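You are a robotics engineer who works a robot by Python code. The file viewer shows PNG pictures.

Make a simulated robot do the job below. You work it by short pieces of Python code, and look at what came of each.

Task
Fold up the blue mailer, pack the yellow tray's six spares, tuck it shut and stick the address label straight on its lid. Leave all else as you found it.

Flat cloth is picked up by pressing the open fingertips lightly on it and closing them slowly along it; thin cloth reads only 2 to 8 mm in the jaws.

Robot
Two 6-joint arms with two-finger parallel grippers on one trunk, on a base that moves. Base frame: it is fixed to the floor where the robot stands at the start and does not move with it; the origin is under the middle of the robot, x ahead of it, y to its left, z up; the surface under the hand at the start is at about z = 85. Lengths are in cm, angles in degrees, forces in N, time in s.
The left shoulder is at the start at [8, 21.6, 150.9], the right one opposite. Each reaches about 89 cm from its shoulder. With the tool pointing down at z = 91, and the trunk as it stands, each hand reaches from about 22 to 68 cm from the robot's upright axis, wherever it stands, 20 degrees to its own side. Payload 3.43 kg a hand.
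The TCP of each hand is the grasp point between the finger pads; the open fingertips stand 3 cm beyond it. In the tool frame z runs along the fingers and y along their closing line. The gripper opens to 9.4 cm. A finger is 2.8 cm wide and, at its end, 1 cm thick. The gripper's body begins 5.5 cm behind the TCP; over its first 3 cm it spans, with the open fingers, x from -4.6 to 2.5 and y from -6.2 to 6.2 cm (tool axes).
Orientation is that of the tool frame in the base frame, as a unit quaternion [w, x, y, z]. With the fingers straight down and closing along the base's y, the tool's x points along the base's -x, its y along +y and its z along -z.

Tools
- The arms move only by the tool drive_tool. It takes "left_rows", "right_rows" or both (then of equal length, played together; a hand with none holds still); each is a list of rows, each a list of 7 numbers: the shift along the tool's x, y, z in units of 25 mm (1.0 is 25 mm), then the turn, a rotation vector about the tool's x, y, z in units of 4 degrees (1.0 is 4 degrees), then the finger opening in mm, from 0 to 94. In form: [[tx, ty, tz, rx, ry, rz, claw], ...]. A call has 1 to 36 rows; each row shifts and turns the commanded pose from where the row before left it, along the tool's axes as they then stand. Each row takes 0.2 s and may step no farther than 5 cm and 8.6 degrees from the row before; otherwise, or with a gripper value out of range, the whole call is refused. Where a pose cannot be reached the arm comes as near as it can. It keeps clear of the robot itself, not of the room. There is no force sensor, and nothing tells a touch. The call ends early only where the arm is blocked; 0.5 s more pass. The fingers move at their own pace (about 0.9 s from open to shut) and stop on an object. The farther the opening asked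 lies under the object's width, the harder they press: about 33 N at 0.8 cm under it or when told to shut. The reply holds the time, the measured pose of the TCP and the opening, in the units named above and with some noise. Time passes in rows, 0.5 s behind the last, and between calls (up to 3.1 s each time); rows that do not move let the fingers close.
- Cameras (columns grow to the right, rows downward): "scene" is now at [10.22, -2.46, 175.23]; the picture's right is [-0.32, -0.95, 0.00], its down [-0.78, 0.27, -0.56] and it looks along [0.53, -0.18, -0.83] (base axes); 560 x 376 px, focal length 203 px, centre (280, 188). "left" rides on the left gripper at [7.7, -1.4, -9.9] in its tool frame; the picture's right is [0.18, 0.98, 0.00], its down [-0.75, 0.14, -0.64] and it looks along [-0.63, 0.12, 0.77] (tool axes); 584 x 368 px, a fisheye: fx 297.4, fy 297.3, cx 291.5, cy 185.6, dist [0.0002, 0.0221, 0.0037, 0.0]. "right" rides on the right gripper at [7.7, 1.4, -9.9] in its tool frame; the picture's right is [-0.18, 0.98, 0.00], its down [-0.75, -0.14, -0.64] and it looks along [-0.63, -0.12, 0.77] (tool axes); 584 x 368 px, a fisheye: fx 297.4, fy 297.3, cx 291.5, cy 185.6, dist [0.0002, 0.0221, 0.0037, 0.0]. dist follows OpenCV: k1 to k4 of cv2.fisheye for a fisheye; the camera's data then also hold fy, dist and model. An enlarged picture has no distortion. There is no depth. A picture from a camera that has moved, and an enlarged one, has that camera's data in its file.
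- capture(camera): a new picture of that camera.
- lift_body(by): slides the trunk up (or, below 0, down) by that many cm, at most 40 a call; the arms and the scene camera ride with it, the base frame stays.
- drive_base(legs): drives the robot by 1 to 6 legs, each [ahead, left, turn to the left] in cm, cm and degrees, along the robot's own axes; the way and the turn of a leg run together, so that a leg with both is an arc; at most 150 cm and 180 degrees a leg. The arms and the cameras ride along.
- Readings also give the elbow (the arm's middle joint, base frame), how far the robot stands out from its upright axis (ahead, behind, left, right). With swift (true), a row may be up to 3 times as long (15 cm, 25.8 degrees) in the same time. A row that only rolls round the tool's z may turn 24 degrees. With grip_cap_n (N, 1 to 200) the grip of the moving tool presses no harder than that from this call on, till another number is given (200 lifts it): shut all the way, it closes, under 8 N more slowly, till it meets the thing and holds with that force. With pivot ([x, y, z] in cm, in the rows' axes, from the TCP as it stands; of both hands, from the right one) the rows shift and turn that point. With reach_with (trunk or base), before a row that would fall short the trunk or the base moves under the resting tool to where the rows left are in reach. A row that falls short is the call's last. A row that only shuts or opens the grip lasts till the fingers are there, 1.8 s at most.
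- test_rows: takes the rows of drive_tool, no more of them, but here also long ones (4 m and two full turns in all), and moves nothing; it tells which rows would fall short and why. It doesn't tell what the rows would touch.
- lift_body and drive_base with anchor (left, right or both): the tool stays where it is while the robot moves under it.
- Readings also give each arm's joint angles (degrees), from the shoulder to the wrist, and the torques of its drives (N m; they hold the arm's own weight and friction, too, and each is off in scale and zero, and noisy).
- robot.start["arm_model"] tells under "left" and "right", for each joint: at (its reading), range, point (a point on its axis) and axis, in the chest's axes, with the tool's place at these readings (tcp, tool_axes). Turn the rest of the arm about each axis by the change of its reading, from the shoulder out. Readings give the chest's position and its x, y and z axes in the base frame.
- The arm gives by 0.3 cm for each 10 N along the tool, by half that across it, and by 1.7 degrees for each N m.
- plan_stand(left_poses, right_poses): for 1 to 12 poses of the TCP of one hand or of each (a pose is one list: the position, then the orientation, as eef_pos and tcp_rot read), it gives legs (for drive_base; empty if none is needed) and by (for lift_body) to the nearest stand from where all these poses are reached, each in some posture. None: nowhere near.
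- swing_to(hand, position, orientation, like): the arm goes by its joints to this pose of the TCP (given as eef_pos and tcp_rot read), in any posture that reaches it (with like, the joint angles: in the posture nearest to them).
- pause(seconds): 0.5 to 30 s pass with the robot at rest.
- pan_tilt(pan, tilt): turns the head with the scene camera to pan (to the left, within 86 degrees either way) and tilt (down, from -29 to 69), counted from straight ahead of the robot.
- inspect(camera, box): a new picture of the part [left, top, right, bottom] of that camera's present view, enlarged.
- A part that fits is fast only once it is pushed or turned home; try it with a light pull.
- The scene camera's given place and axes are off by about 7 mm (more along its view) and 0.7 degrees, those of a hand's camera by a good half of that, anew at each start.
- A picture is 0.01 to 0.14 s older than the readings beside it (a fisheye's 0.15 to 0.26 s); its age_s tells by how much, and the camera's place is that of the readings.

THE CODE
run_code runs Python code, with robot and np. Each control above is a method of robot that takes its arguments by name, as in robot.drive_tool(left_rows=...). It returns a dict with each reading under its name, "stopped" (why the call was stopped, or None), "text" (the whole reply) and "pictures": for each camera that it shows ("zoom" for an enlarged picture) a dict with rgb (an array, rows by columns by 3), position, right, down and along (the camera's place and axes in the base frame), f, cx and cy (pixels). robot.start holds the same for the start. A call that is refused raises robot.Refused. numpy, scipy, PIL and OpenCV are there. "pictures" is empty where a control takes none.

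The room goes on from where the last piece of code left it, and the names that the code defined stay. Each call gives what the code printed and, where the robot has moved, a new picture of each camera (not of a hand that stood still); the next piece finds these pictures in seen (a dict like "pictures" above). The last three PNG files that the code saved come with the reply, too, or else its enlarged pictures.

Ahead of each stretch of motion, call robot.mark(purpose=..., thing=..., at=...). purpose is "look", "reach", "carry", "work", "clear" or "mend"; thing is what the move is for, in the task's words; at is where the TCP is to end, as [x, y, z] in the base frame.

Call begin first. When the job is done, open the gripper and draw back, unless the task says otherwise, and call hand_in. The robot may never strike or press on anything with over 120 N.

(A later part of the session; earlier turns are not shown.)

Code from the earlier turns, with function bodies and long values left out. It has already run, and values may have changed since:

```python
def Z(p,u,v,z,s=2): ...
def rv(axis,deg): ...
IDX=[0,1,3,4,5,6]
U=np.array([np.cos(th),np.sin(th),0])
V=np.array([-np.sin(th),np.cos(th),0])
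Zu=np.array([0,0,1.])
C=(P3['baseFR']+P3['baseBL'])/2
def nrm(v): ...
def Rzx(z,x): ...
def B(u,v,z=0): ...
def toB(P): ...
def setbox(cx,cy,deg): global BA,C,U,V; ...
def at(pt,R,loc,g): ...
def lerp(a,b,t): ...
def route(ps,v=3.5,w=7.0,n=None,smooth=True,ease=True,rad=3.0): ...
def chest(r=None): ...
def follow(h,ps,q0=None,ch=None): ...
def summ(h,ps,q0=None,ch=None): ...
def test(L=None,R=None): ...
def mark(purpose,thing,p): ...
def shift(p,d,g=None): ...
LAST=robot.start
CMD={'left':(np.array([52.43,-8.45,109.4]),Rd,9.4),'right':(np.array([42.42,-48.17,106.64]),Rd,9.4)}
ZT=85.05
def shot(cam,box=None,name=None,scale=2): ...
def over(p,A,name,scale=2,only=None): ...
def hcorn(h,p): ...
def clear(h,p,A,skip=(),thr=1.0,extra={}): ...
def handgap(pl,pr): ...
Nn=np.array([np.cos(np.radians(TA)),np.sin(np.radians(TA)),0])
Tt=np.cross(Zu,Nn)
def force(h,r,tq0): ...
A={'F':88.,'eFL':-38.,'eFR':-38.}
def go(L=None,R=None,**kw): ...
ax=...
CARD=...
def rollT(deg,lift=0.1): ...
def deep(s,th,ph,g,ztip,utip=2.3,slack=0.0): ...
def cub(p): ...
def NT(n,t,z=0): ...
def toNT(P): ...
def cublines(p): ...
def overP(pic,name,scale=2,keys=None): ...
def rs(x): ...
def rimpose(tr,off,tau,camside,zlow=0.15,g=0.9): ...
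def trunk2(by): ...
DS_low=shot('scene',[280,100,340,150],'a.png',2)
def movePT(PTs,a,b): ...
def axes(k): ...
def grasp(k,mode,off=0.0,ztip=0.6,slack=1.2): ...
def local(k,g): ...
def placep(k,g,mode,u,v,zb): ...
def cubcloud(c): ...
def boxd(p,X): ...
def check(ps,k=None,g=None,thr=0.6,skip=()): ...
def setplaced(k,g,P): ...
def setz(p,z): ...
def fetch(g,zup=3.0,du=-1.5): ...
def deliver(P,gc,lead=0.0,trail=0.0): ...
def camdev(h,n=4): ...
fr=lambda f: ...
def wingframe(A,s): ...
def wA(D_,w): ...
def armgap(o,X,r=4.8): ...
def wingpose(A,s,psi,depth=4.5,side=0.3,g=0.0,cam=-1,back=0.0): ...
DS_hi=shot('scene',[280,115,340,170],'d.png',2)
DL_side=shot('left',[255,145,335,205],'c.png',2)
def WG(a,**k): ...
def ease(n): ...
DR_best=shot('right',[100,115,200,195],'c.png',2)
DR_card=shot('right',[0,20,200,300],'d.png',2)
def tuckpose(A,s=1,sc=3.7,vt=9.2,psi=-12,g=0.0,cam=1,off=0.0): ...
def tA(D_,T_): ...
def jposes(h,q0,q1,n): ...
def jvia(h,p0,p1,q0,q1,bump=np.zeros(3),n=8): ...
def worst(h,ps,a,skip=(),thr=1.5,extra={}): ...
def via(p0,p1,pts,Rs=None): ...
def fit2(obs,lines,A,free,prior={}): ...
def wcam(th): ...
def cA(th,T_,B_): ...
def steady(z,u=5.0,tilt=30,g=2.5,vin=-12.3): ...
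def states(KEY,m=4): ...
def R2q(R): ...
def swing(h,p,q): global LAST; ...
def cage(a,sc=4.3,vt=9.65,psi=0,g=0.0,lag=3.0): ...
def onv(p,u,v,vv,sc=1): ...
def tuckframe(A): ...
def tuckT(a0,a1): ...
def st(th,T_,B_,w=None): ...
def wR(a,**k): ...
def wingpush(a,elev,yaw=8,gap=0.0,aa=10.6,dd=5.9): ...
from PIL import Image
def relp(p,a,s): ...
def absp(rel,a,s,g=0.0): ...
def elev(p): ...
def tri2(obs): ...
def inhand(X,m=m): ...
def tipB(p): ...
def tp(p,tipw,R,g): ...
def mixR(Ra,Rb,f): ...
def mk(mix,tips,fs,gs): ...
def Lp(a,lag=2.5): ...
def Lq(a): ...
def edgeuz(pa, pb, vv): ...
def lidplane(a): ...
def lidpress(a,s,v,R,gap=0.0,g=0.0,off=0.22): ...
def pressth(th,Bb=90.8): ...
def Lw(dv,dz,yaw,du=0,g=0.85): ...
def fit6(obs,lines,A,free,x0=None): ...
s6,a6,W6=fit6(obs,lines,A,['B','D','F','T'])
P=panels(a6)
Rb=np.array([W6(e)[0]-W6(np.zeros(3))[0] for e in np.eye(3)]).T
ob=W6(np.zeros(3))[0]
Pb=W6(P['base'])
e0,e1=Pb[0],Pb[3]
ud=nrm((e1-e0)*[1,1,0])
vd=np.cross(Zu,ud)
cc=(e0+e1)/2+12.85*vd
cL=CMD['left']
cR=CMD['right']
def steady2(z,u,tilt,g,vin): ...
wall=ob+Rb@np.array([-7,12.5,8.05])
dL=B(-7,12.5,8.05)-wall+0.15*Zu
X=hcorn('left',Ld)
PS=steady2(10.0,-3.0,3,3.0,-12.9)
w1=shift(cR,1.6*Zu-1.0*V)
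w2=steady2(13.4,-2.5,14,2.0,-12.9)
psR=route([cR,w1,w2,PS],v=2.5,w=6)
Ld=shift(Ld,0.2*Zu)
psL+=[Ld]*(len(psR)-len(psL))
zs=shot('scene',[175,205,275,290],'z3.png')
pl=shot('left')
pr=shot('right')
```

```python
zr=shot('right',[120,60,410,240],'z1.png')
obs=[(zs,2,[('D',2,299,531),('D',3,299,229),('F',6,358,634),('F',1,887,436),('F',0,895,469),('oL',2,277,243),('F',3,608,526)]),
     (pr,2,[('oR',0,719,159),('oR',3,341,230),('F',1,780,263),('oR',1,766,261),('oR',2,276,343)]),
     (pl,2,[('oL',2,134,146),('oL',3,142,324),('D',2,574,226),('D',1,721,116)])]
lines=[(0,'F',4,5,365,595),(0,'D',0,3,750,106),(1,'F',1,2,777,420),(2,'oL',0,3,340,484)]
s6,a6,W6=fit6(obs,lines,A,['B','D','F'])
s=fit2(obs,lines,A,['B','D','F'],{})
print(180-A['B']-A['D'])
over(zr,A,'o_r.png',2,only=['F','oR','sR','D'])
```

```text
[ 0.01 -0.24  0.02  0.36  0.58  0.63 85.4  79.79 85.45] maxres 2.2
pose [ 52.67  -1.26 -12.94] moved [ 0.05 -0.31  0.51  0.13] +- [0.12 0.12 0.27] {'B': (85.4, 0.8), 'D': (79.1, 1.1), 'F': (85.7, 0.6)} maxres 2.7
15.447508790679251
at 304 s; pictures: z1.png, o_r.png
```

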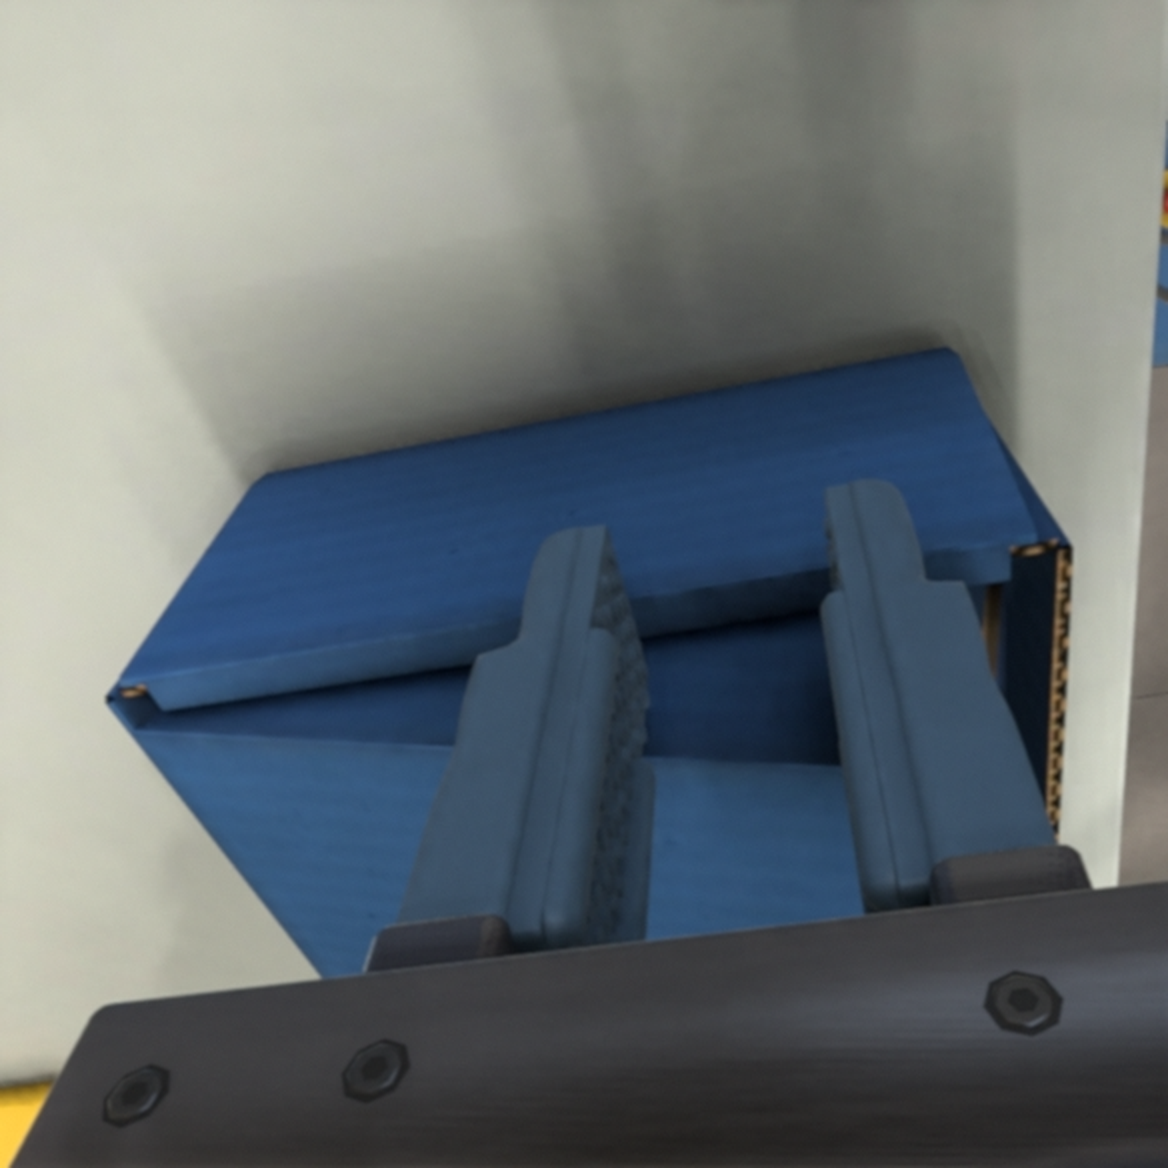

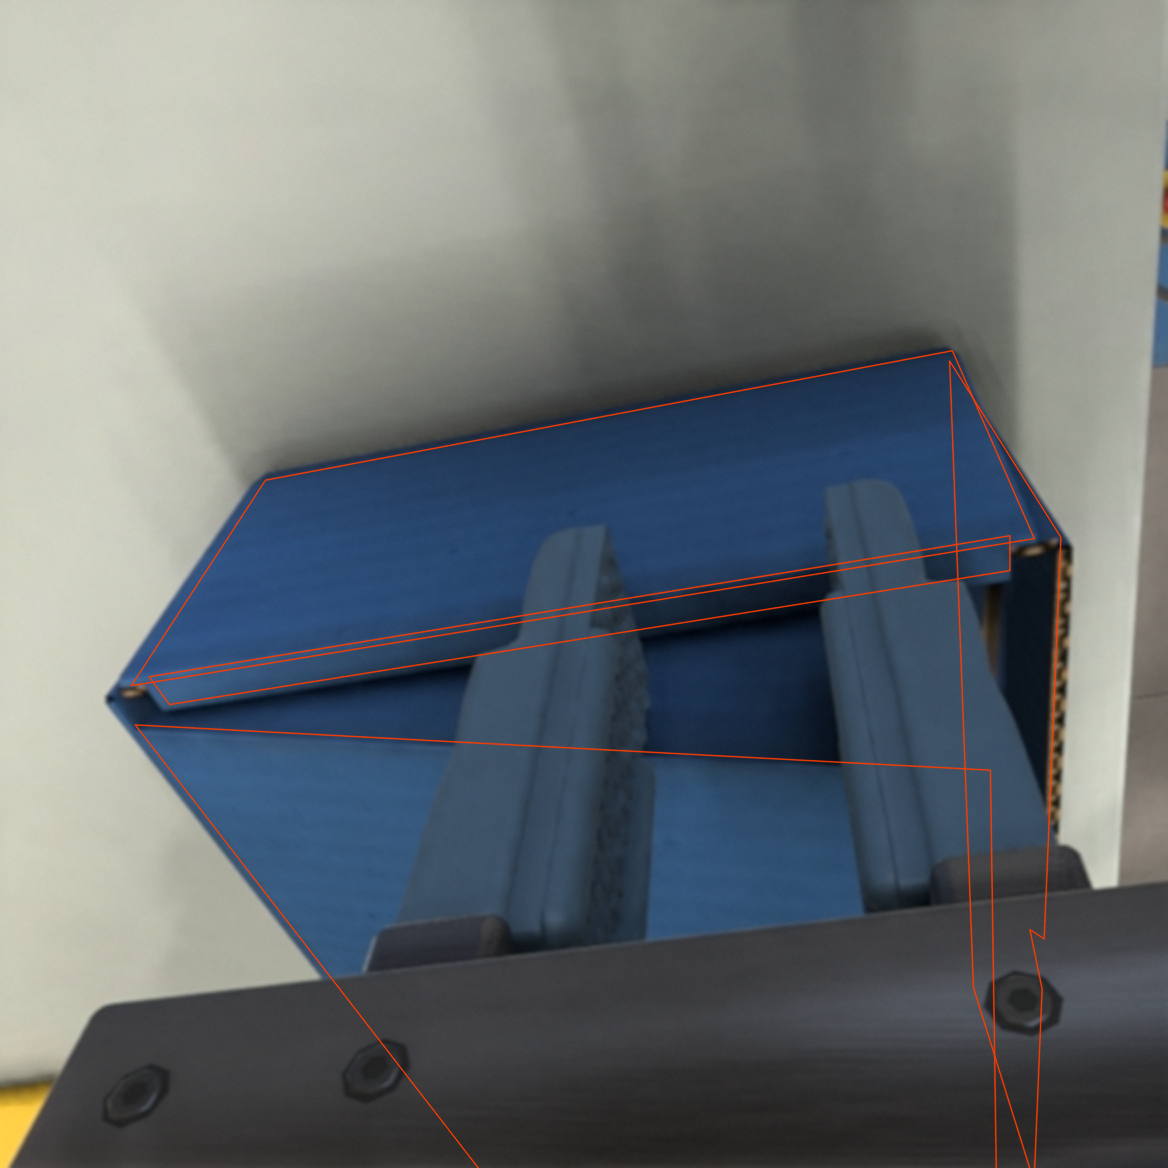

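```python
tq0=np.array(LAST['right_joint torques'])[IDX]; tqL=np.array(LAST['left_joint torques'])[IDX]
S0=steady2(8.7,-3.4,1,3.0,-12.3); S1=steady2(7.3,-3.4,1,3.0,-12.3)
psR=[lerp(CMD['right'],S0,0.6),S0,lerp(S0,S1,0.6),S1]
cL=CMD['left']; d=nrm(-cL[1][:,2]*[1,1,0]+0.4*V)
psL=[cL]*5+[shift(cL,d*x+0.05*Zu) for x in (0.3,0.8,1.4,1.9,2.2)]
psR+=[S1]*(len(psL)-len(psR))
summ('left',psL); print(worst('right',psR[:2],A))
mark('mend','left finger, out of the mailer',psL[-1][0])
r=go(L=psL,R=psR)
print(force('right',r,tq0),force('left',r,tqL))
zs=shot('scene',[175,205,275,290],'z3.png'); pl=shot('left')
over(zs,A,'o_s.png',2,only=['T','F','D','oL','oR']); over(pl,A,'o_l.png',2,only=['T','F','wL','oL','D'])
```

```text
left 10 rows err 0.01 margin 0@9 dq 1 elbowz 113 wristz 95 minJ6 112 q@ [  49.   -1.   63. -105.  115. -110.] qend [  49.   -1.   63. -105.  115. -110.]
{'D/f+u': (0.49, 1), 'T/f+u': (1.13, 1), 'wR/f+': (0.5, 1), 'oR/f+': (0.77, 1), 'sR/f+': (0.85, 1), 'iR/f+': (0.78, 1), 'eFR/f+': (1.16, 1)}
left B [-9.03 15.48 10.04] dev [-0.21 -0.12  0.18] rot 0.5 open 0.82 tq [-3.    7.3   5.66  1.08  0.63  0.13]
right B [ -3.41 -13.62  11.08] dev [-0.01  0.13  0.8 ] rot 0.7 open 3.05 tq [ 0.98  0.81  1.58 -1.01 -0.22  0.03]
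[  1.01  -3.95 -18.4 ] [ 1.15 -1.28 -1.14]
at 307 s; pictures: scene, right, left, z3.png, o_s.png, o_l.png
```

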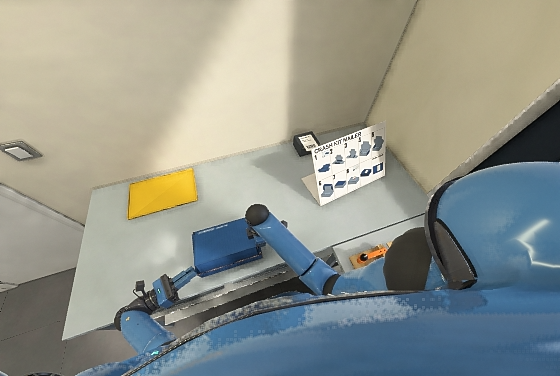

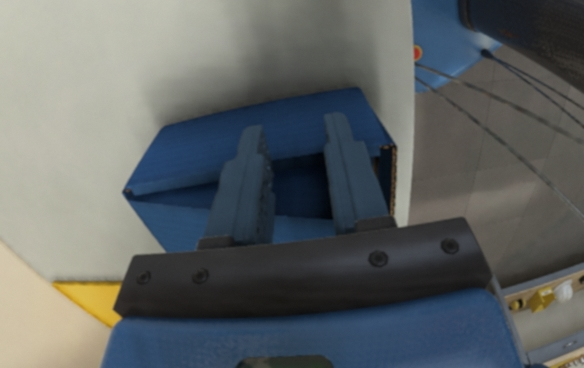

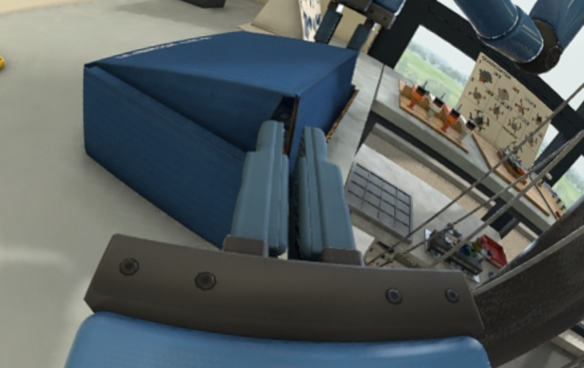

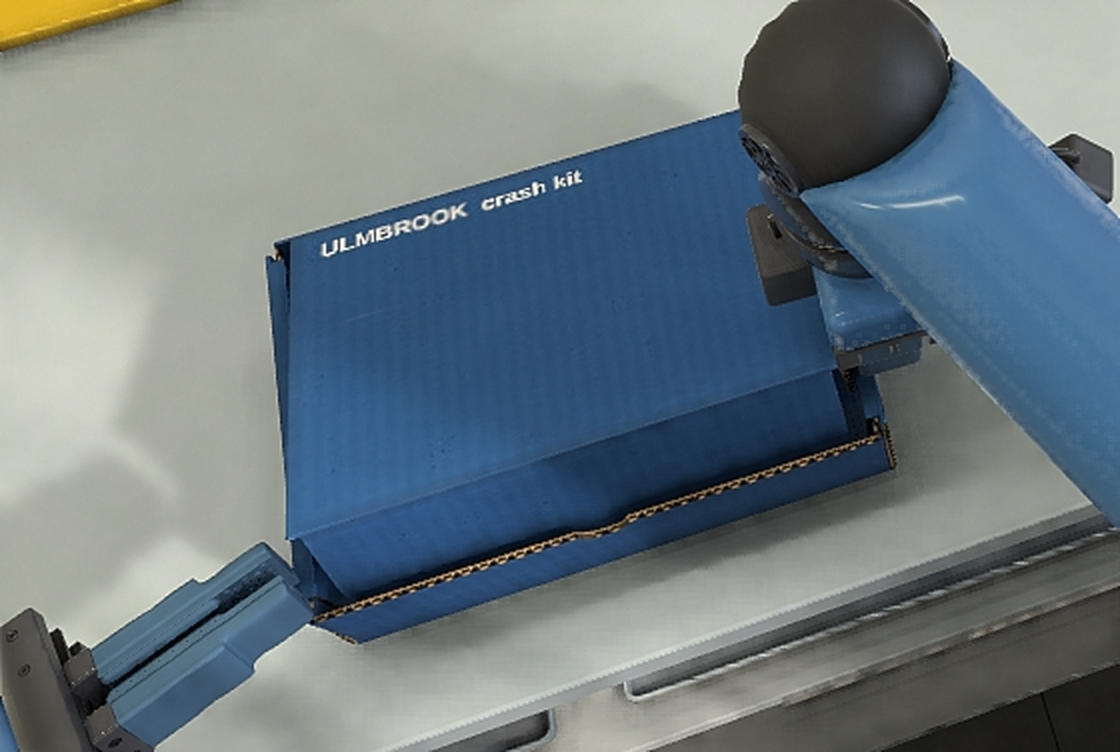

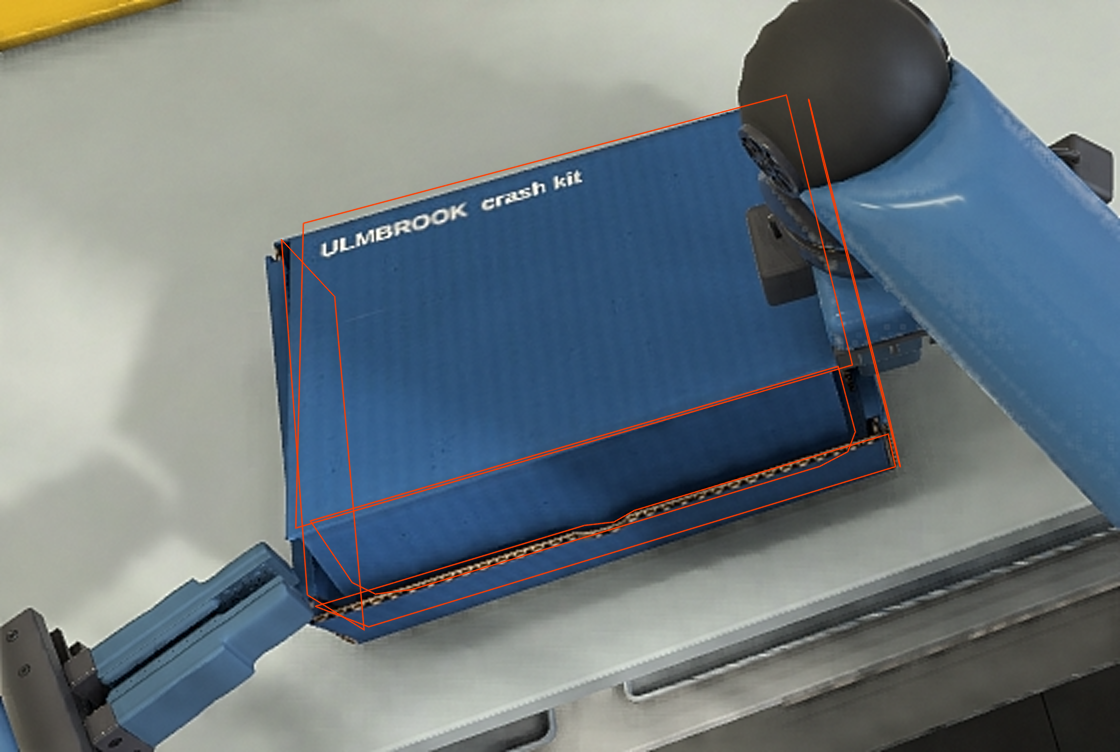

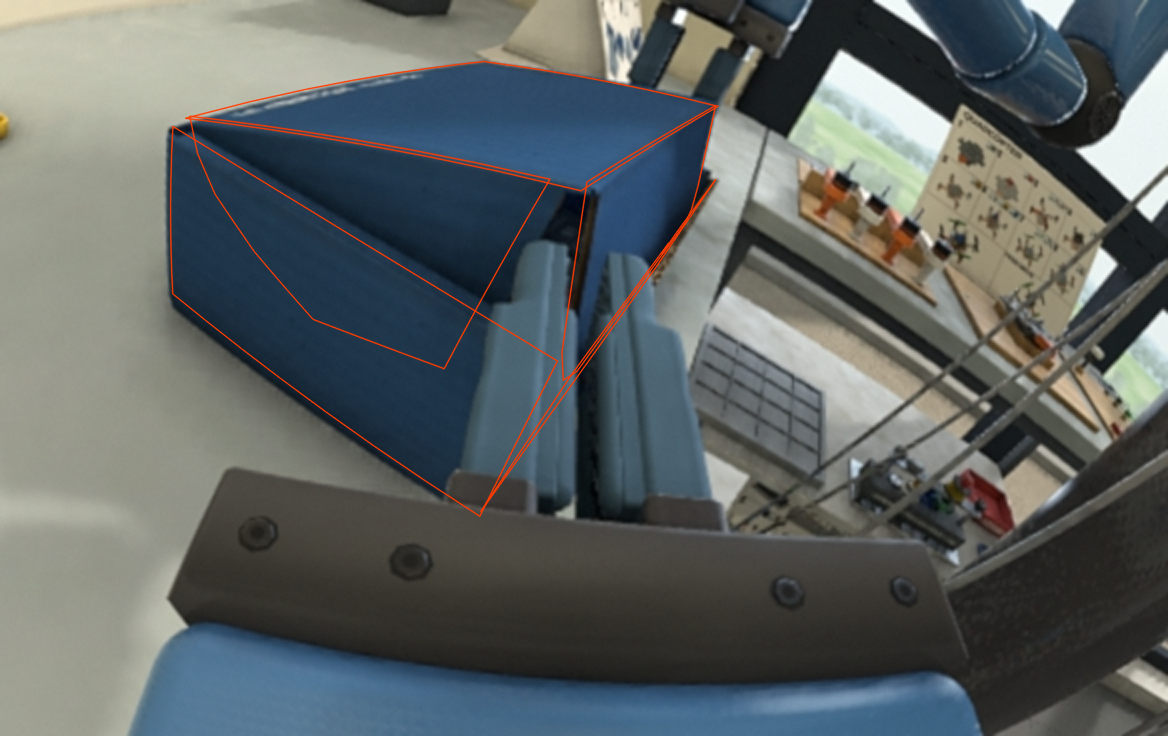

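```python
zl=shot('left',[220,60,370,190],'z1.png')
LB_={}
pts={'NL':[(DR_best,520,699,2),(DL_side,262,604,2),(DS_hi,519,494,2),(DS_low,557,497,2)],
     'NR':[(DR_best,176,767,2),(DL_side,130,659,2)],
     'FR':[(DR_best,603,852,2),(DL_side,601,791,2),(DS_hi,571,266,2),(DS_low,618,237,2)],
     'FL':[(DR_best,888,801,2),(DL_side,763,748,2),(DS_hi,408,307,2),(DS_low,420,285,2)],
     'footFL':[(DR_best,716,367,2),(DL_side,517,280,2)],'footBL':[(DR_best,1014,505,2),(DL_side,974,425,2)]}
for k,o in pts.items():
    X,e=tri2(o); LB_[k]=X; print(k,X.round(2),toNT(X).round(2),e)
for p in (DR_best,DL_side,DS_hi,DS_low): print(toNT(np.array(p['position'])).round(1))
Image.fromarray(DR_best['rgb']).resize((1168,1168),Image.LANCZOS).rotate(180).save('d1.png')
zd=shot('scene',[285,120,330,165],'d2.png')
```

```text
NL [ 78.95 -58.43  92.61] [ 88.5  -42.6    7.56] [0.15, 0.09, 0.05, 0.13]
NR [ 77.79 -66.39  92.59] [ 88.85 -50.64   7.54] [0.06, 0.06]
FR [ 88.85 -67.8   92.77] [ 99.98 -49.95   7.72] [0.18, 0.12, 0.01, 0.12]
FL [ 90.14 -60.36  92.71] [ 99.85 -42.4    7.66] [0.23, 0.09, 0.04, 0.17]
footFL [ 82.58 -57.22  85.27] [ 91.84 -40.74   0.22] [0.06, 0.06]
footBL [ 93.2  -59.17  85.18] [102.64 -40.66   0.13] [0.09, 0.09]
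[46.1 -7.9 21.7]
[59.5 34.3 26.7]
[19.5 -2.3 89.4]
[19.5 -2.3 76.5]
at 307 s; pictures: z1.png, d1.png, d2.png
```

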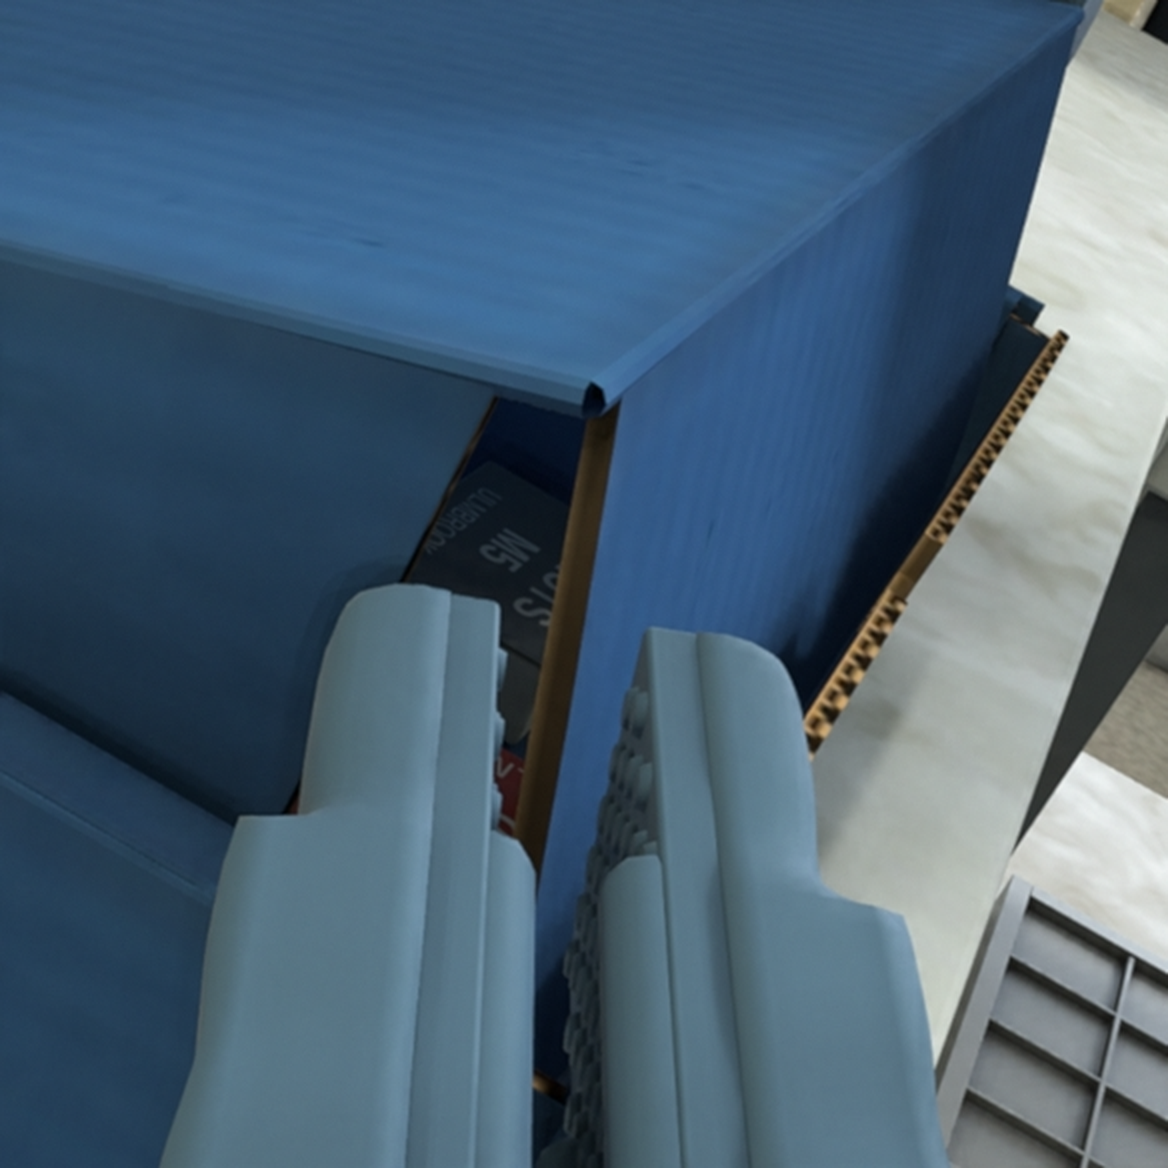

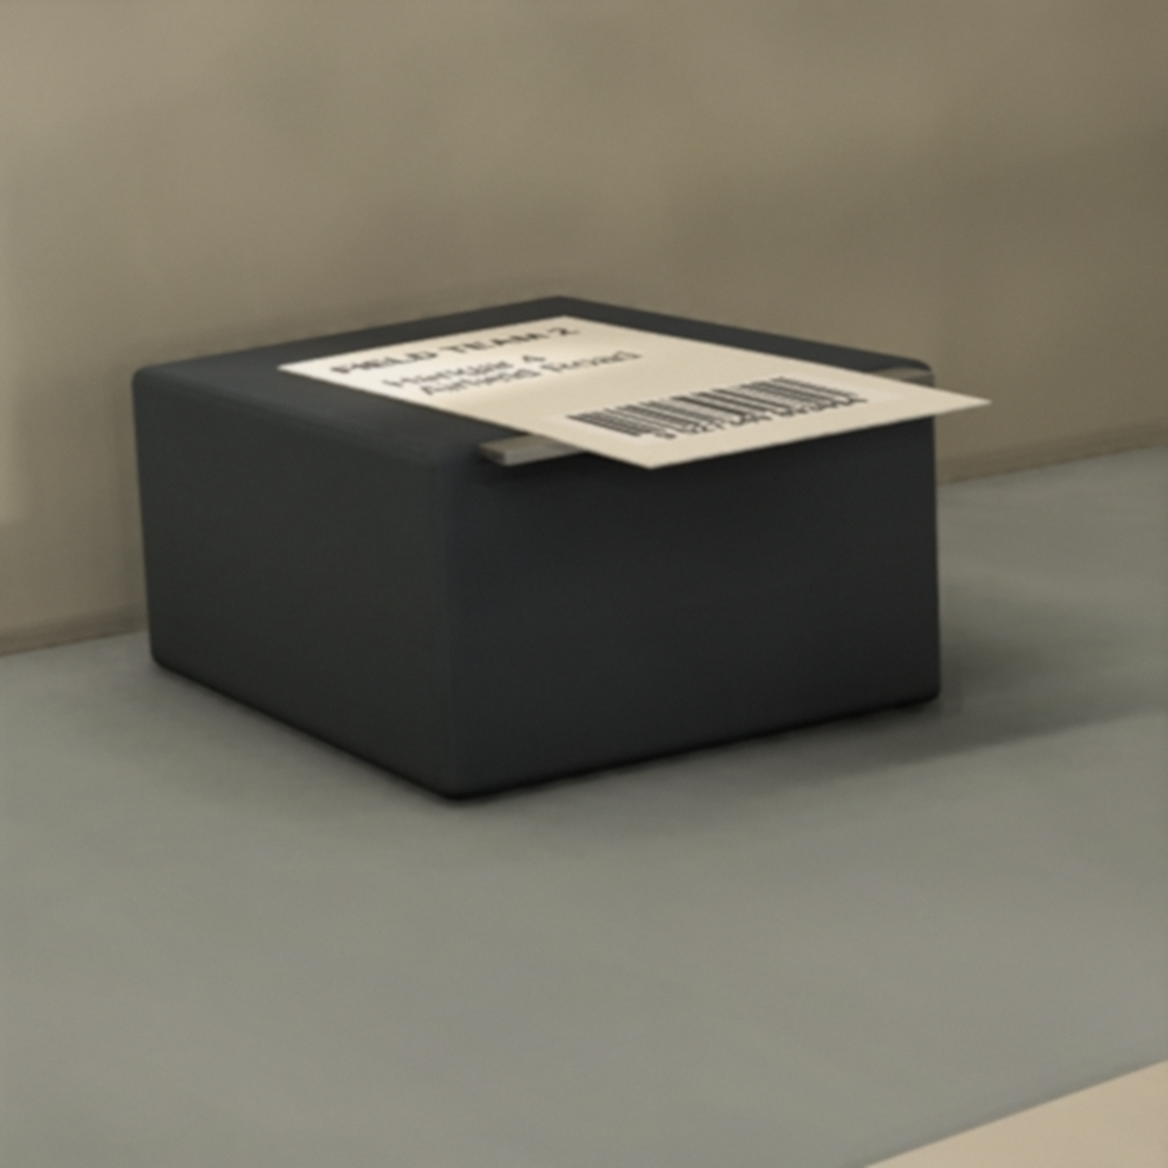

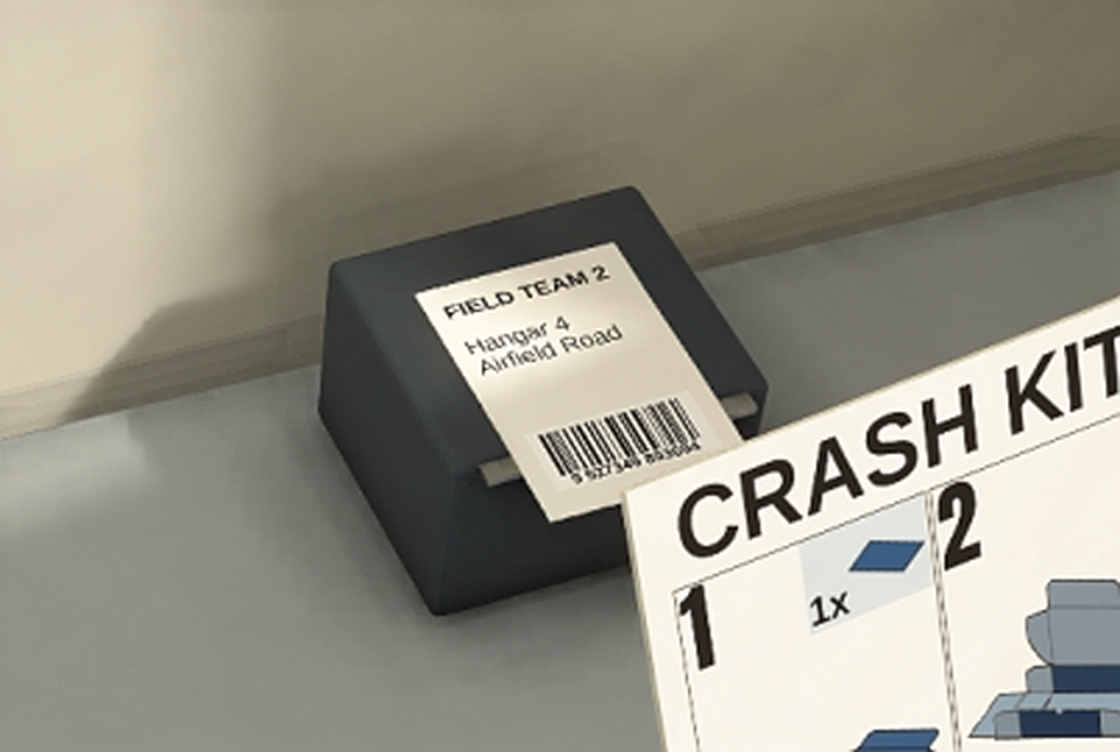

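```python
import matplotlib; matplotlib.use('Agg')
import matplotlib.pyplot as plt
Q=np.array([toNT(x) for x in CARD]); print(Q.min(0),Q.max(0),len(Q))
fig,ax=plt.subplots(figsize=(7,7)); sc_=ax.scatter(-Q[:,1],Q[:,0],c=Q[:,2],s=6); plt.colorbar(sc_)
Lq_=np.array([toNT(LB_[k]) for k in ('NL','NR','FR','FL','NL')]); ax.plot(-Lq_[:,1],Lq_[:,0],'r'); ax.set_aspect('equal'); ax.grid(); fig.savefig('map.png'); plt.close()
zc=shot('scene',[335,160,395,200],'c1.png')
Image.fromarray(DR_card['rgb']).resize((1168,1168),Image.LANCZOS).rotate(180).save('d1.png')
```

```text
Traceback (most recent call last):
  File "code242", line 1, in <module>
    import matplotlib; matplotlib.use('Agg')
    ^^^^^^^^^^^^^^^^^
ModuleNotFoundError: No module named 'matplotlib'
at 307 s; pictures: none, as the robot has not moved
```

```python
from PIL import ImageDraw
Q=np.array([toNT(x) for x in CARD]); print(Q.min(0),Q.max(0),len(Q))
def mapimg(extra=[],name='map.png'):
    im=Image.new('RGB',(1100,900),'white'); d=ImageDraw.Draw(im); f=lambda q:(450-q[1]*8,900-(q[0]-0)*8)
    for n in range(0,111,10): d.line([f((n,60)),f((n,-85))],fill=(220,220,220)); d.text(f((n,55)),str(n),fill='black')
    for t in range(-80,60,10): d.line([f((0,t)),f((112,t))],fill=(220,220,220)); d.text(f((3,t)),str(t),fill='black')
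    for q in Q: x,y=f(q); d.ellipse([x-2,y-2,x+2,y+2],fill=(int(q[2]*9),0,255-int(q[2]*9)))
    d.line([f(toNT(LB_[k])) for k in ('NL','NR','FR','FL','NL')],fill='red',width=2)
    d.line([f(toNT(B(u,v,0))) for u,v in [(-8.3,-12.9),(-8.3,12.9),(8.3,12.9),(8.3,-12.9),(-8.3,-12.9)]],fill='blue',width=2)
    d.line([f((38.85,60)),f((38.85,-85))],fill='black')
    for pl_,col in extra: d.line([f(toNT(x)) for x in pl_],fill=col,width=2)
    im.save(name)
mapimg()
zc=shot('scene',[335,160,395,200],'c1.png')
Image.fromarray(DR_card['rgb']).resize((1168,1168),Image.LANCZOS).rotate(180).save('d1.png')
```

```text
[ 58.26 -79.82   0.  ] [ 82.47 -34.63  28.04] 1500
at 307 s; pictures: map.png, c1.png, d1.png
```

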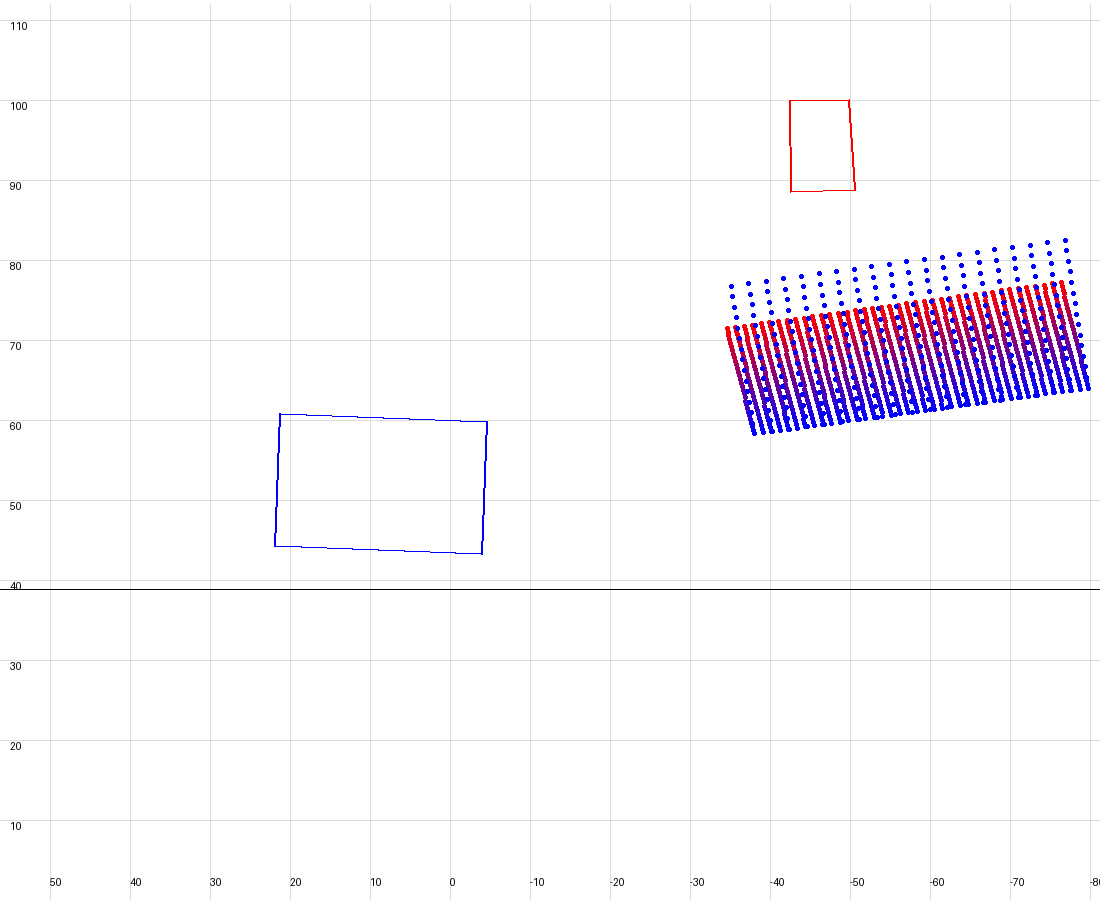

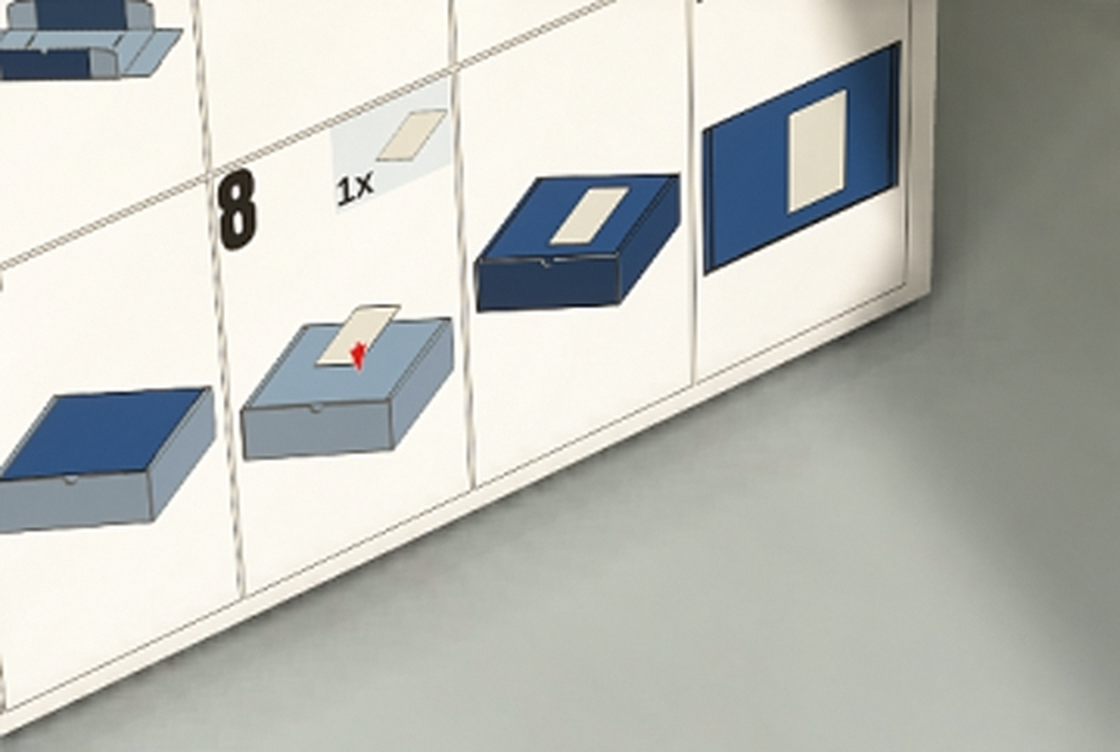

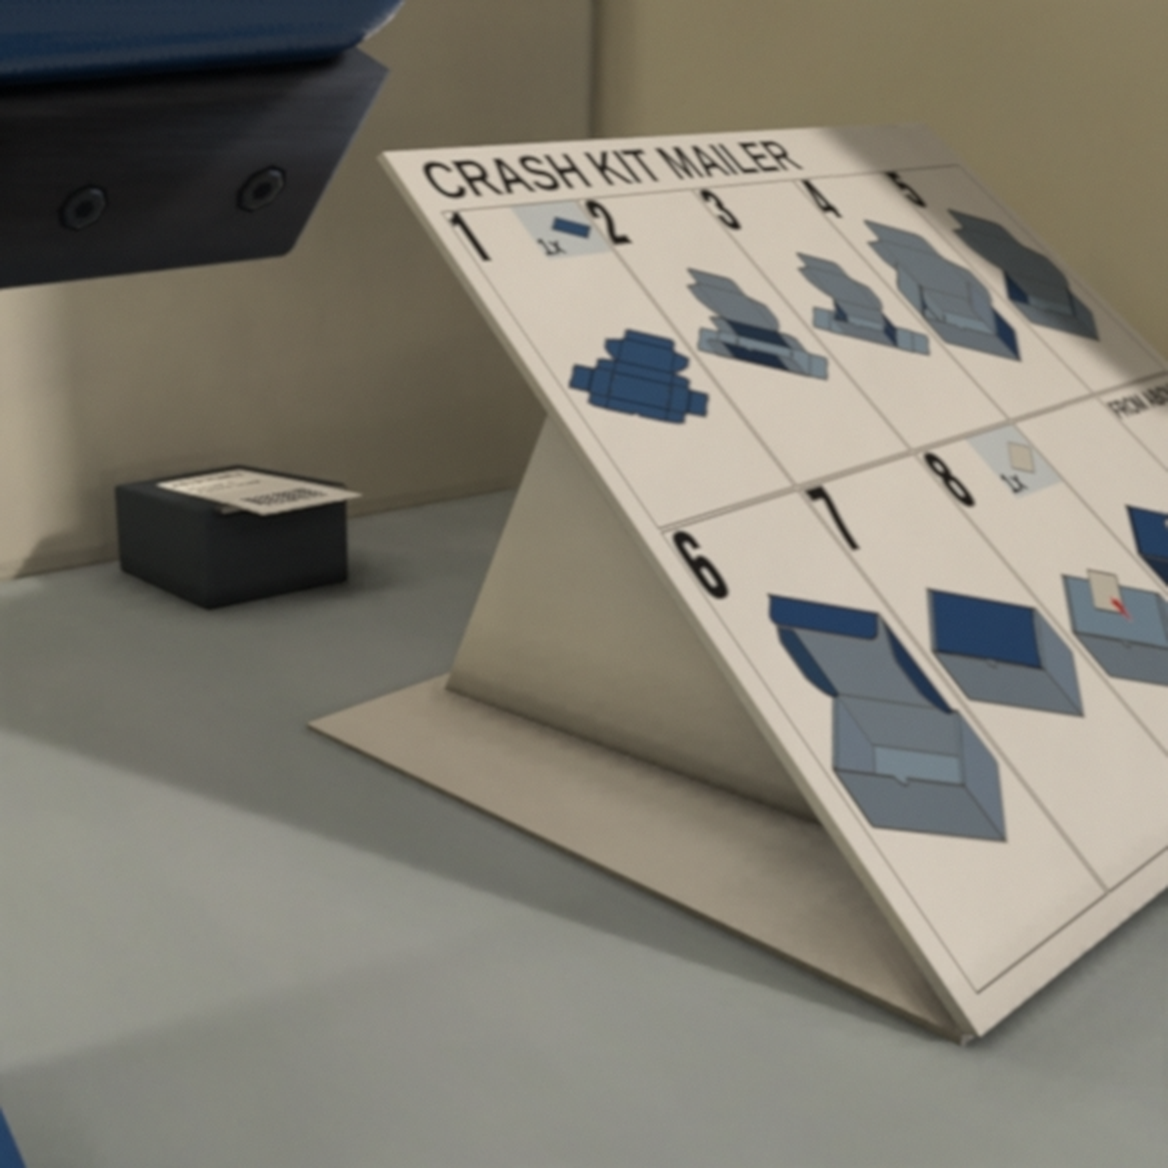

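```python
X=hcorn('right',(np.zeros(3),np.eye(3),0.0))
for k in X: print(k,X[k].min(0),X[k].max(0))
foot=Z(DR_card,723,480,ZT+0.3,2); bc=Z(DR_card,860,444,ZT+0.3,2); fl=Z(DR_card,1168-968,1168-1045,ZT,2); f2=Z(DR_card,1168-820,1168-825,ZT+0.3,2)
print(toNT(foot),toNT(bc),toNT(fl),toNT(f2))
print([ (j['range']) for j in robot.start['arm_model']['right']['joints']] if 'joints' in robot.start['arm_model']['right'] else robot.start['arm_model']['right'].keys())
print(robot.start['stands out'] if 'stands out' in robot.start else None)
```

```text
f+ [-1.4  0.   0.3] [1.4 1.  3. ]
f+u [-1.5  0.  -5.5] [1.5 1.5 0.3]
f- [-1.4 -1.   0.3] [1.4 0.  3. ]
f-u [-1.5 -1.5 -5.5] [1.5 0.  0.3]
rail [-2.5 -5.2 -8.5] [ 2.5  5.2 -5.5]
body [ -2.5  -4.8 -12.5] [ 2.5  4.8 -8.5]
dark [ -4.6  -2.8 -12.3] [-2.   2.8 -5.7]
cam [  6.5   -0.55 -13.3 ] [10.7   3.65 -8.7 ]
stalk [  2.5   0.  -15. ] [  8.5   2.  -12. ]
wrist [ -4.6  -4.6 -25.5] [  4.6   4.6 -12.5]
[ 77.27 -43.78   0.3 ] [ 76.93 -35.28   0.3 ] [ 58.17 -38.18   0.  ] [ 64.68 -45.47   0.3 ]
dict_keys(['at', 'range', 'point', 'axis', 'slides', 'tcp', 'tool_axes'])
[57.8, 33.2, 31.2, 54.3]
at 307 s; pictures: none, as the robot has not moved
```

```python
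top=foot+np.array(NT(67.6,-45.1,20))-np.array(NT(77.27,-43.78,0.3)); fr=np.array(NT(59.5,-46.2,0.3))
STR=np.array([foot*a+top*b+fr*(1-a-b) for a in np.linspace(0,1,21) for b in np.linspace(0,1,21) if a+b<=1.001])
CARD2=np.r_[CARD,STR]; EX={'card':CARD2}
print('bar',[toNT(Z(DR_best,1168-u,1168-v,ZT+z,2)).round(2) for u,v,z in [(500,452,7.5),(503,464,7.15),(480,445,7.5),(935,376,7.5)]],[toNT(Z(zd,u,v,ZT+7.5,2)).round(2) for u,v in [(486,476),(480,464),(550,521)]])
def dirNT(az,el=0): return (Nn*np.cos(np.radians(az))+Tt*np.sin(np.radians(az)))*np.cos(np.radians(el))+Zu*np.sin(np.radians(el))
def labelgrasp(az,n=89.6,t=-45.3,z=7.58,g=0.0,back=0.0):
    return at(NT(n,t,z)-dirNT(az)*back,Rzx(dirNT(az),dirNT(az+90)),(0,0,3),g)
def cloudgap(h,p,X):
    H=hcorn(h,(np.zeros(3),np.eye(3),p[2])); Y=(X-p[0])@p[1]; o={}
    for k,c_ in H.items():
        lo,hi=c_.min(0),c_.max(0)
        if k=='wrist': d=np.hypot(np.maximum(np.hypot(Y[:,0],Y[:,1])-4.6,0),np.maximum(np.maximum(lo[2]-Y[:,2],Y[:,2]-hi[2]),0))
        else: d=np.linalg.norm(np.maximum(np.maximum(lo-Y,Y-hi),0),axis=1)
        o[k]=round(float(d.min()),1)
    k=min(o,key=o.get); return k,o[k]
cp0,cr0=chest()
for az in (-30,-38,-45):
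  for dz in (-20,-25,-32):
    for q0 in ([-50,-5,0,30,-100,-35,0],[-50,-5,0,30,80,-35,0]):
        G=labelgrasp(az); o=follow('right',[G],np.array(q0,float),(cp0+dz*Zu,cr0))
        print(az,dz,o[0]['q'].round(),'e %.2f m %.0f'%(o[0]['e'],o[0]['m']),'elbow',toNT(o[0]['elbow']).round(),'arm %.1f'%armgap(o,CARD2),cloudgap('right',G,CARD2))
```

```text
bar [array([ 90.93, -41.5 ,   7.5 ]), array([ 91.23, -41.78,   7.15]), array([ 91.59, -41.57,   7.5 ]), array([ 90.94, -51.4 ,   7.5 ])] [array([ 91.17, -41.41,   7.5 ]), array([ 91.75, -41.43,   7.5 ]), array([ 88.61, -42.63,   7.5 ])]
-30 -20 [  13.   33.    0.   48. -117.  -19. -151.] e 0.00 m 21 elbow [ 39. -27.  16.] arm 0.1 ('dark', 1.5)
-30 -20 [13. 33.  0. 48. 63. 19. 29.] e 0.00 m 46 elbow [ 39. -27.  16.] arm 0.1 ('dark', 1.5)
-30 -25 [  13.   31.    0.   61.  -85.  -17. -185.] e 0.00 m -13 elbow [ 38. -26.  10.] arm 0.3 ('dark', 1.5)
-30 -25 [ 13.  31.   0.  61. -85. -17. 175.] e 0.00 m -3 elbow [ 38. -26.  10.] arm 0.3 ('dark', 1.5)
-30 -32 [  13.   31.    0.   73.  -52.  -22. -220.] e 0.00 m -48 elbow [ 38. -26.   4.] arm 0.6 ('dark', 1.5)
-30 -32 [ 13.  31.   0.  73. -52. -22. 140.] e 0.00 m 32 elbow [ 38. -26.   4.] arm 0.6 ('dark', 1.5)
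-38 -20 [  10.   36.    0.   42. -111.  -30. -156.] e 0.00 m 16 elbow [ 41. -26.  18.] arm 2.6 ('body', 2.8)
-38 -20 [  10.   36.    0.   42. -111.  -30.  204.] e 0.00 m -32 elbow [ 41. -26.  18.] arm 2.6 ('body', 2.8)
-38 -25 [  10.   33.    0.   56.  -91.  -28. -179.] e 0.00 m -7 elbow [ 40. -25.  12.] arm 2.9 ('body', 2.8)
-38 -25 [ 10.  33.   0.  56. -91. -28. 181.] e 0.00 m -9 elbow [ 40. -25.  12.] arm 2.9 ('body', 2.8)
-38 -32 [  10.   33.    0.   69.  -68.  -31. -205.] e 0.00 m -33 elbow [ 40. -25.   4.] arm 3.1 ('body', 2.8)
-38 -32 [ 10.  33.   0.  69. -68. -31. 155.] e 0.00 m 17 elbow [ 40. -25.   4.] arm 3.1 ('body', 2.8)
-45 -20 [   7.   42.    0.   31. -110.  -41. -154.] e 0.00 m 18 elbow [ 44. -25.  20.] arm 4.2 ('body', 2.9)
-45 -20 [   7.   42.    0.   31. -110.  -41.  206.] e 0.00 m -34 elbow [ 44. -25.  20.] arm 4.2 ('body', 2.9)
-45 -25 [   7.   37.    0.   50.  -94.  -38. -175.] e 0.00 m -3 elbow [ 42. -25.  13.] arm 4.6 ('body', 2.9)
-45 -25 [  7.  37.   0.  50. -94. -38. 185.] e 0.00 m -13 elbow [ 42. -25.  13.] arm 4.6 ('body', 2.9)
-45 -32 [   7.   36.    0.   64.  -77.  -39. -196.] e 0.00 m -24 elbow [ 41. -25.   6.] arm 4.9 ('body', 2.9)
-45 -32 [  7.  36.   0.  64. -77. -39. 164.] e 0.00 m 8 elbow [ 41. -25.   6.] arm 4.9 ('body', 2.9)
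at 307 s; pictures: none, as the robot has not moved
```

```python
LW,LL=7.7,11.3
def labframe(c,az): return (np.array(c),np.c_[dirNT(az),dirNT(az+90),Zu])
LF=labframe(NT(94.3,-46.4,7.58),1.5)
def labcorners(F): return np.array([F[0]+F[1]@np.array([a*LL/2,b*LW/2,0]) for a,b in [(-1,1),(-1,-1),(1,-1),(1,1)]])
def onlid(u0,v0,alpha,h=0.0,zl=8.2,roll=0.0):
    R=rv(V,alpha)@rv(U,roll)@np.c_[U,V,Zu]; far=B(u0+LL/2,v0,zl+h); return (far-R[:,0]*LL/2,R)
def handfor(F,G,F0,g=0.0):
    Rr=F[1]@F0[1].T; return (F[0]+Rr@(G[0]-F0[0]),Rr@G[1],g)
Acl=st(0,88,91,88)
for az in (-38,-42,-46):
  G=labelgrasp(az)
  for al in (7,10):
    P_=handfor(onlid(-0.7,0,al),G,LF); print(az,al,tipB(P_),clear('right',P_,Acl,thr=2.0))
G=labelgrasp(-42); P_=handfor(onlid(-0.7,0,8),G,LF)
def pinL(u,v,az,el,z=8.2):
    zz=dirNT(az,-el); out=[]
    for sg in (1,-1):
        x=sg*nrm(np.cross(zz,Zu)); out.append(at(B(u,v,z+0.7),Rzx(zz,x),(0,0,3),0.0))
    return out
for dn,dt in [(-6,25),(-6,32),(-6,40),(-12,25),(-12,32),(-12,40)]:
    ch=(cp0-20*Zu+dn*Nn+dt*Tt,cr0)
    o=follow('right',[P_],np.array([-20,-20,0,110,-100,-70,-150.]),ch); print(dn,dt,'R',o[0]['q'].round(),'e %.2f m %.0f'%(o[0]['e'],o[0]['m']),'elbow',toNT(o[0]['elbow']).round(),'wrist',toNT(o[0]['wrist']).round())
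    for p in pinL(3.5,0,-85,42):
        o=follow('left',[p],np.array([-20,-20,0,90,-140,80,-50.]),ch); print('      L',o[0]['q'].round(),'e %.2f m %.0f'%(o[0]['e'],o[0]['m']),'elbow',toNT(o[0]['elbow']).round(),'wrist',toNT(o[0]['wrist']).round(),'hands',handgap(p,P_))
print(robot.start['arm_model']['right']['range'])
```

```text
-38 7 [-5.3  1.2  9.5] ['F/f-u 0.68', 'D/f-u 0.37', 'T/f-u 0.39']
-38 10 [-5.2  1.2 10. ] ['F/f-u 1.39', 'D/f-u 0.95', 'T/f-u 1.05']
-42 7 [-5.3  1.2  9.5] ['F/f-u 0.68', 'D/f-u 0.35', 'T/f-u 0.39']
-42 10 [-5.2  1.2 10. ] ['F/rail 1.34', 'D/f-u 0.90', 'T/f-u 1.05']
-46 7 [-5.3  1.2  9.5] ['F/rail 0.68', 'D/f-u 0.30', 'T/f-u 0.39']
-46 10 [-5.2  1.2 10. ] ['F/rail 0.81', 'D/f-u 0.87', 'T/f-u 1.05']
-6 25 R [ -50.   -8.    0.  111.  -86.  -98. -198.] e 0.00 m -26 elbow [10.  2.  8.] wrist [31. 27. 12.]
      L [ -26.   23.    0.   95. -140.   89. -139.] e 0.00 m 24 elbow [27. 39. 13.] wrist [54. 26. 25.] hands 1.645418214433546
      L [ -26.   23.    0.   95. -140.   89.   41.] e 0.00 m 24 elbow [27. 39. 13.] wrist [54. 26. 25.] hands 4.880806341568502
-6 32 R [ -40.  -16.    0.  118.  -83.  -88. -198.] e 0.00 m -26 elbow [6. 6. 9.] wrist [31. 27. 12.]
      L [ -33.   29.    0.   86. -144.   82. -136.] e 0.00 m 20 elbow [28. 42. 15.] wrist [54. 26. 25.] hands 1.645418214433546
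      L [ -33.   29.    0.   86. -144.   82.   44.] e 0.00 m 20 elbow [28. 42. 15.] wrist [54. 26. 25.] hands 4.880806341568502
-6 40 R [ -24.  -23.    0.  123.  -80.  -71. -199.] e 0.00 m -27 elbow [ 1. 14. 10.] wrist [31. 27. 12.]
      L [ -40.   36.    0.   72. -147.   74. -134.] e 0.00 m 17 elbow [30. 46. 18.] wrist [54. 26. 25.] hands 1.645418214433546
      L [ -40.   36.    0.   73. -147.   74.   46.] e 0.00 m 17 elbow [30. 46. 18.] wrist [54. 26. 25.] hands 4.880806341568502
-12 25 R [ -43.   -1.    0.  105.  -84.  -90. -199.] e 0.00 m -27 elbow [7. 5. 8.] wrist [31. 27. 12.]
      L [ -23.   32.    0.   81. -139.   86. -145.] e 0.00 m 25 elbow [26. 38. 16.] wrist [54. 26. 25.] hands 1.645418214433546
      L [ -23.   32.    0.   81. -139.   86.   35.] e 0.00 m 25 elbow [26. 38. 16.] wrist [54. 26. 25.] hands 4.880806341568502
-12 32 R [ -33.   -8.    0.  111.  -82.  -81. -200.] e 0.00 m -28 elbow [ 4. 10.  8.] wrist [31. 27. 12.]
      L [ -30.   37.    0.   71. -141.   79. -143.] e 0.00 m 23 elbow [27. 41. 18.] wrist [54. 26. 25.] hands 1.645418214433546
      L [ -30.   37.    0.   71. -141.   79.   37.] e 0.00 m 23 elbow [27. 41. 18.] wrist [54. 26. 25.] hands 4.880806341568502
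-12 40 R [ -18.  -14.    0.  116.  -78.  -67. -202.] e 0.00 m -30 elbow [ 0. 17.  9.] wrist [31. 27. 12.]
      L [ -36.   46.    0.   55. -143.   69. -142.] e 0.01 m 21 elbow [28. 45. 22.] wrist [54. 26. 25.] hands 1.645418214433546
      L [ -36.   46.    0.   55. -143.   69.   38.] e 0.00 m 21 elbow [28. 45. 22.] wrist [54. 26. 25.] hands 4.880806341568502
[[-107.0, 107.0], [-66.0, 124.0], [0.0, 0.0], [2.0, 147.0], [-164.0, 164.0], [-115.0, 115.0], [-172.0, 172.0]]
at 307 s; pictures: none, as the robot has not moved
```

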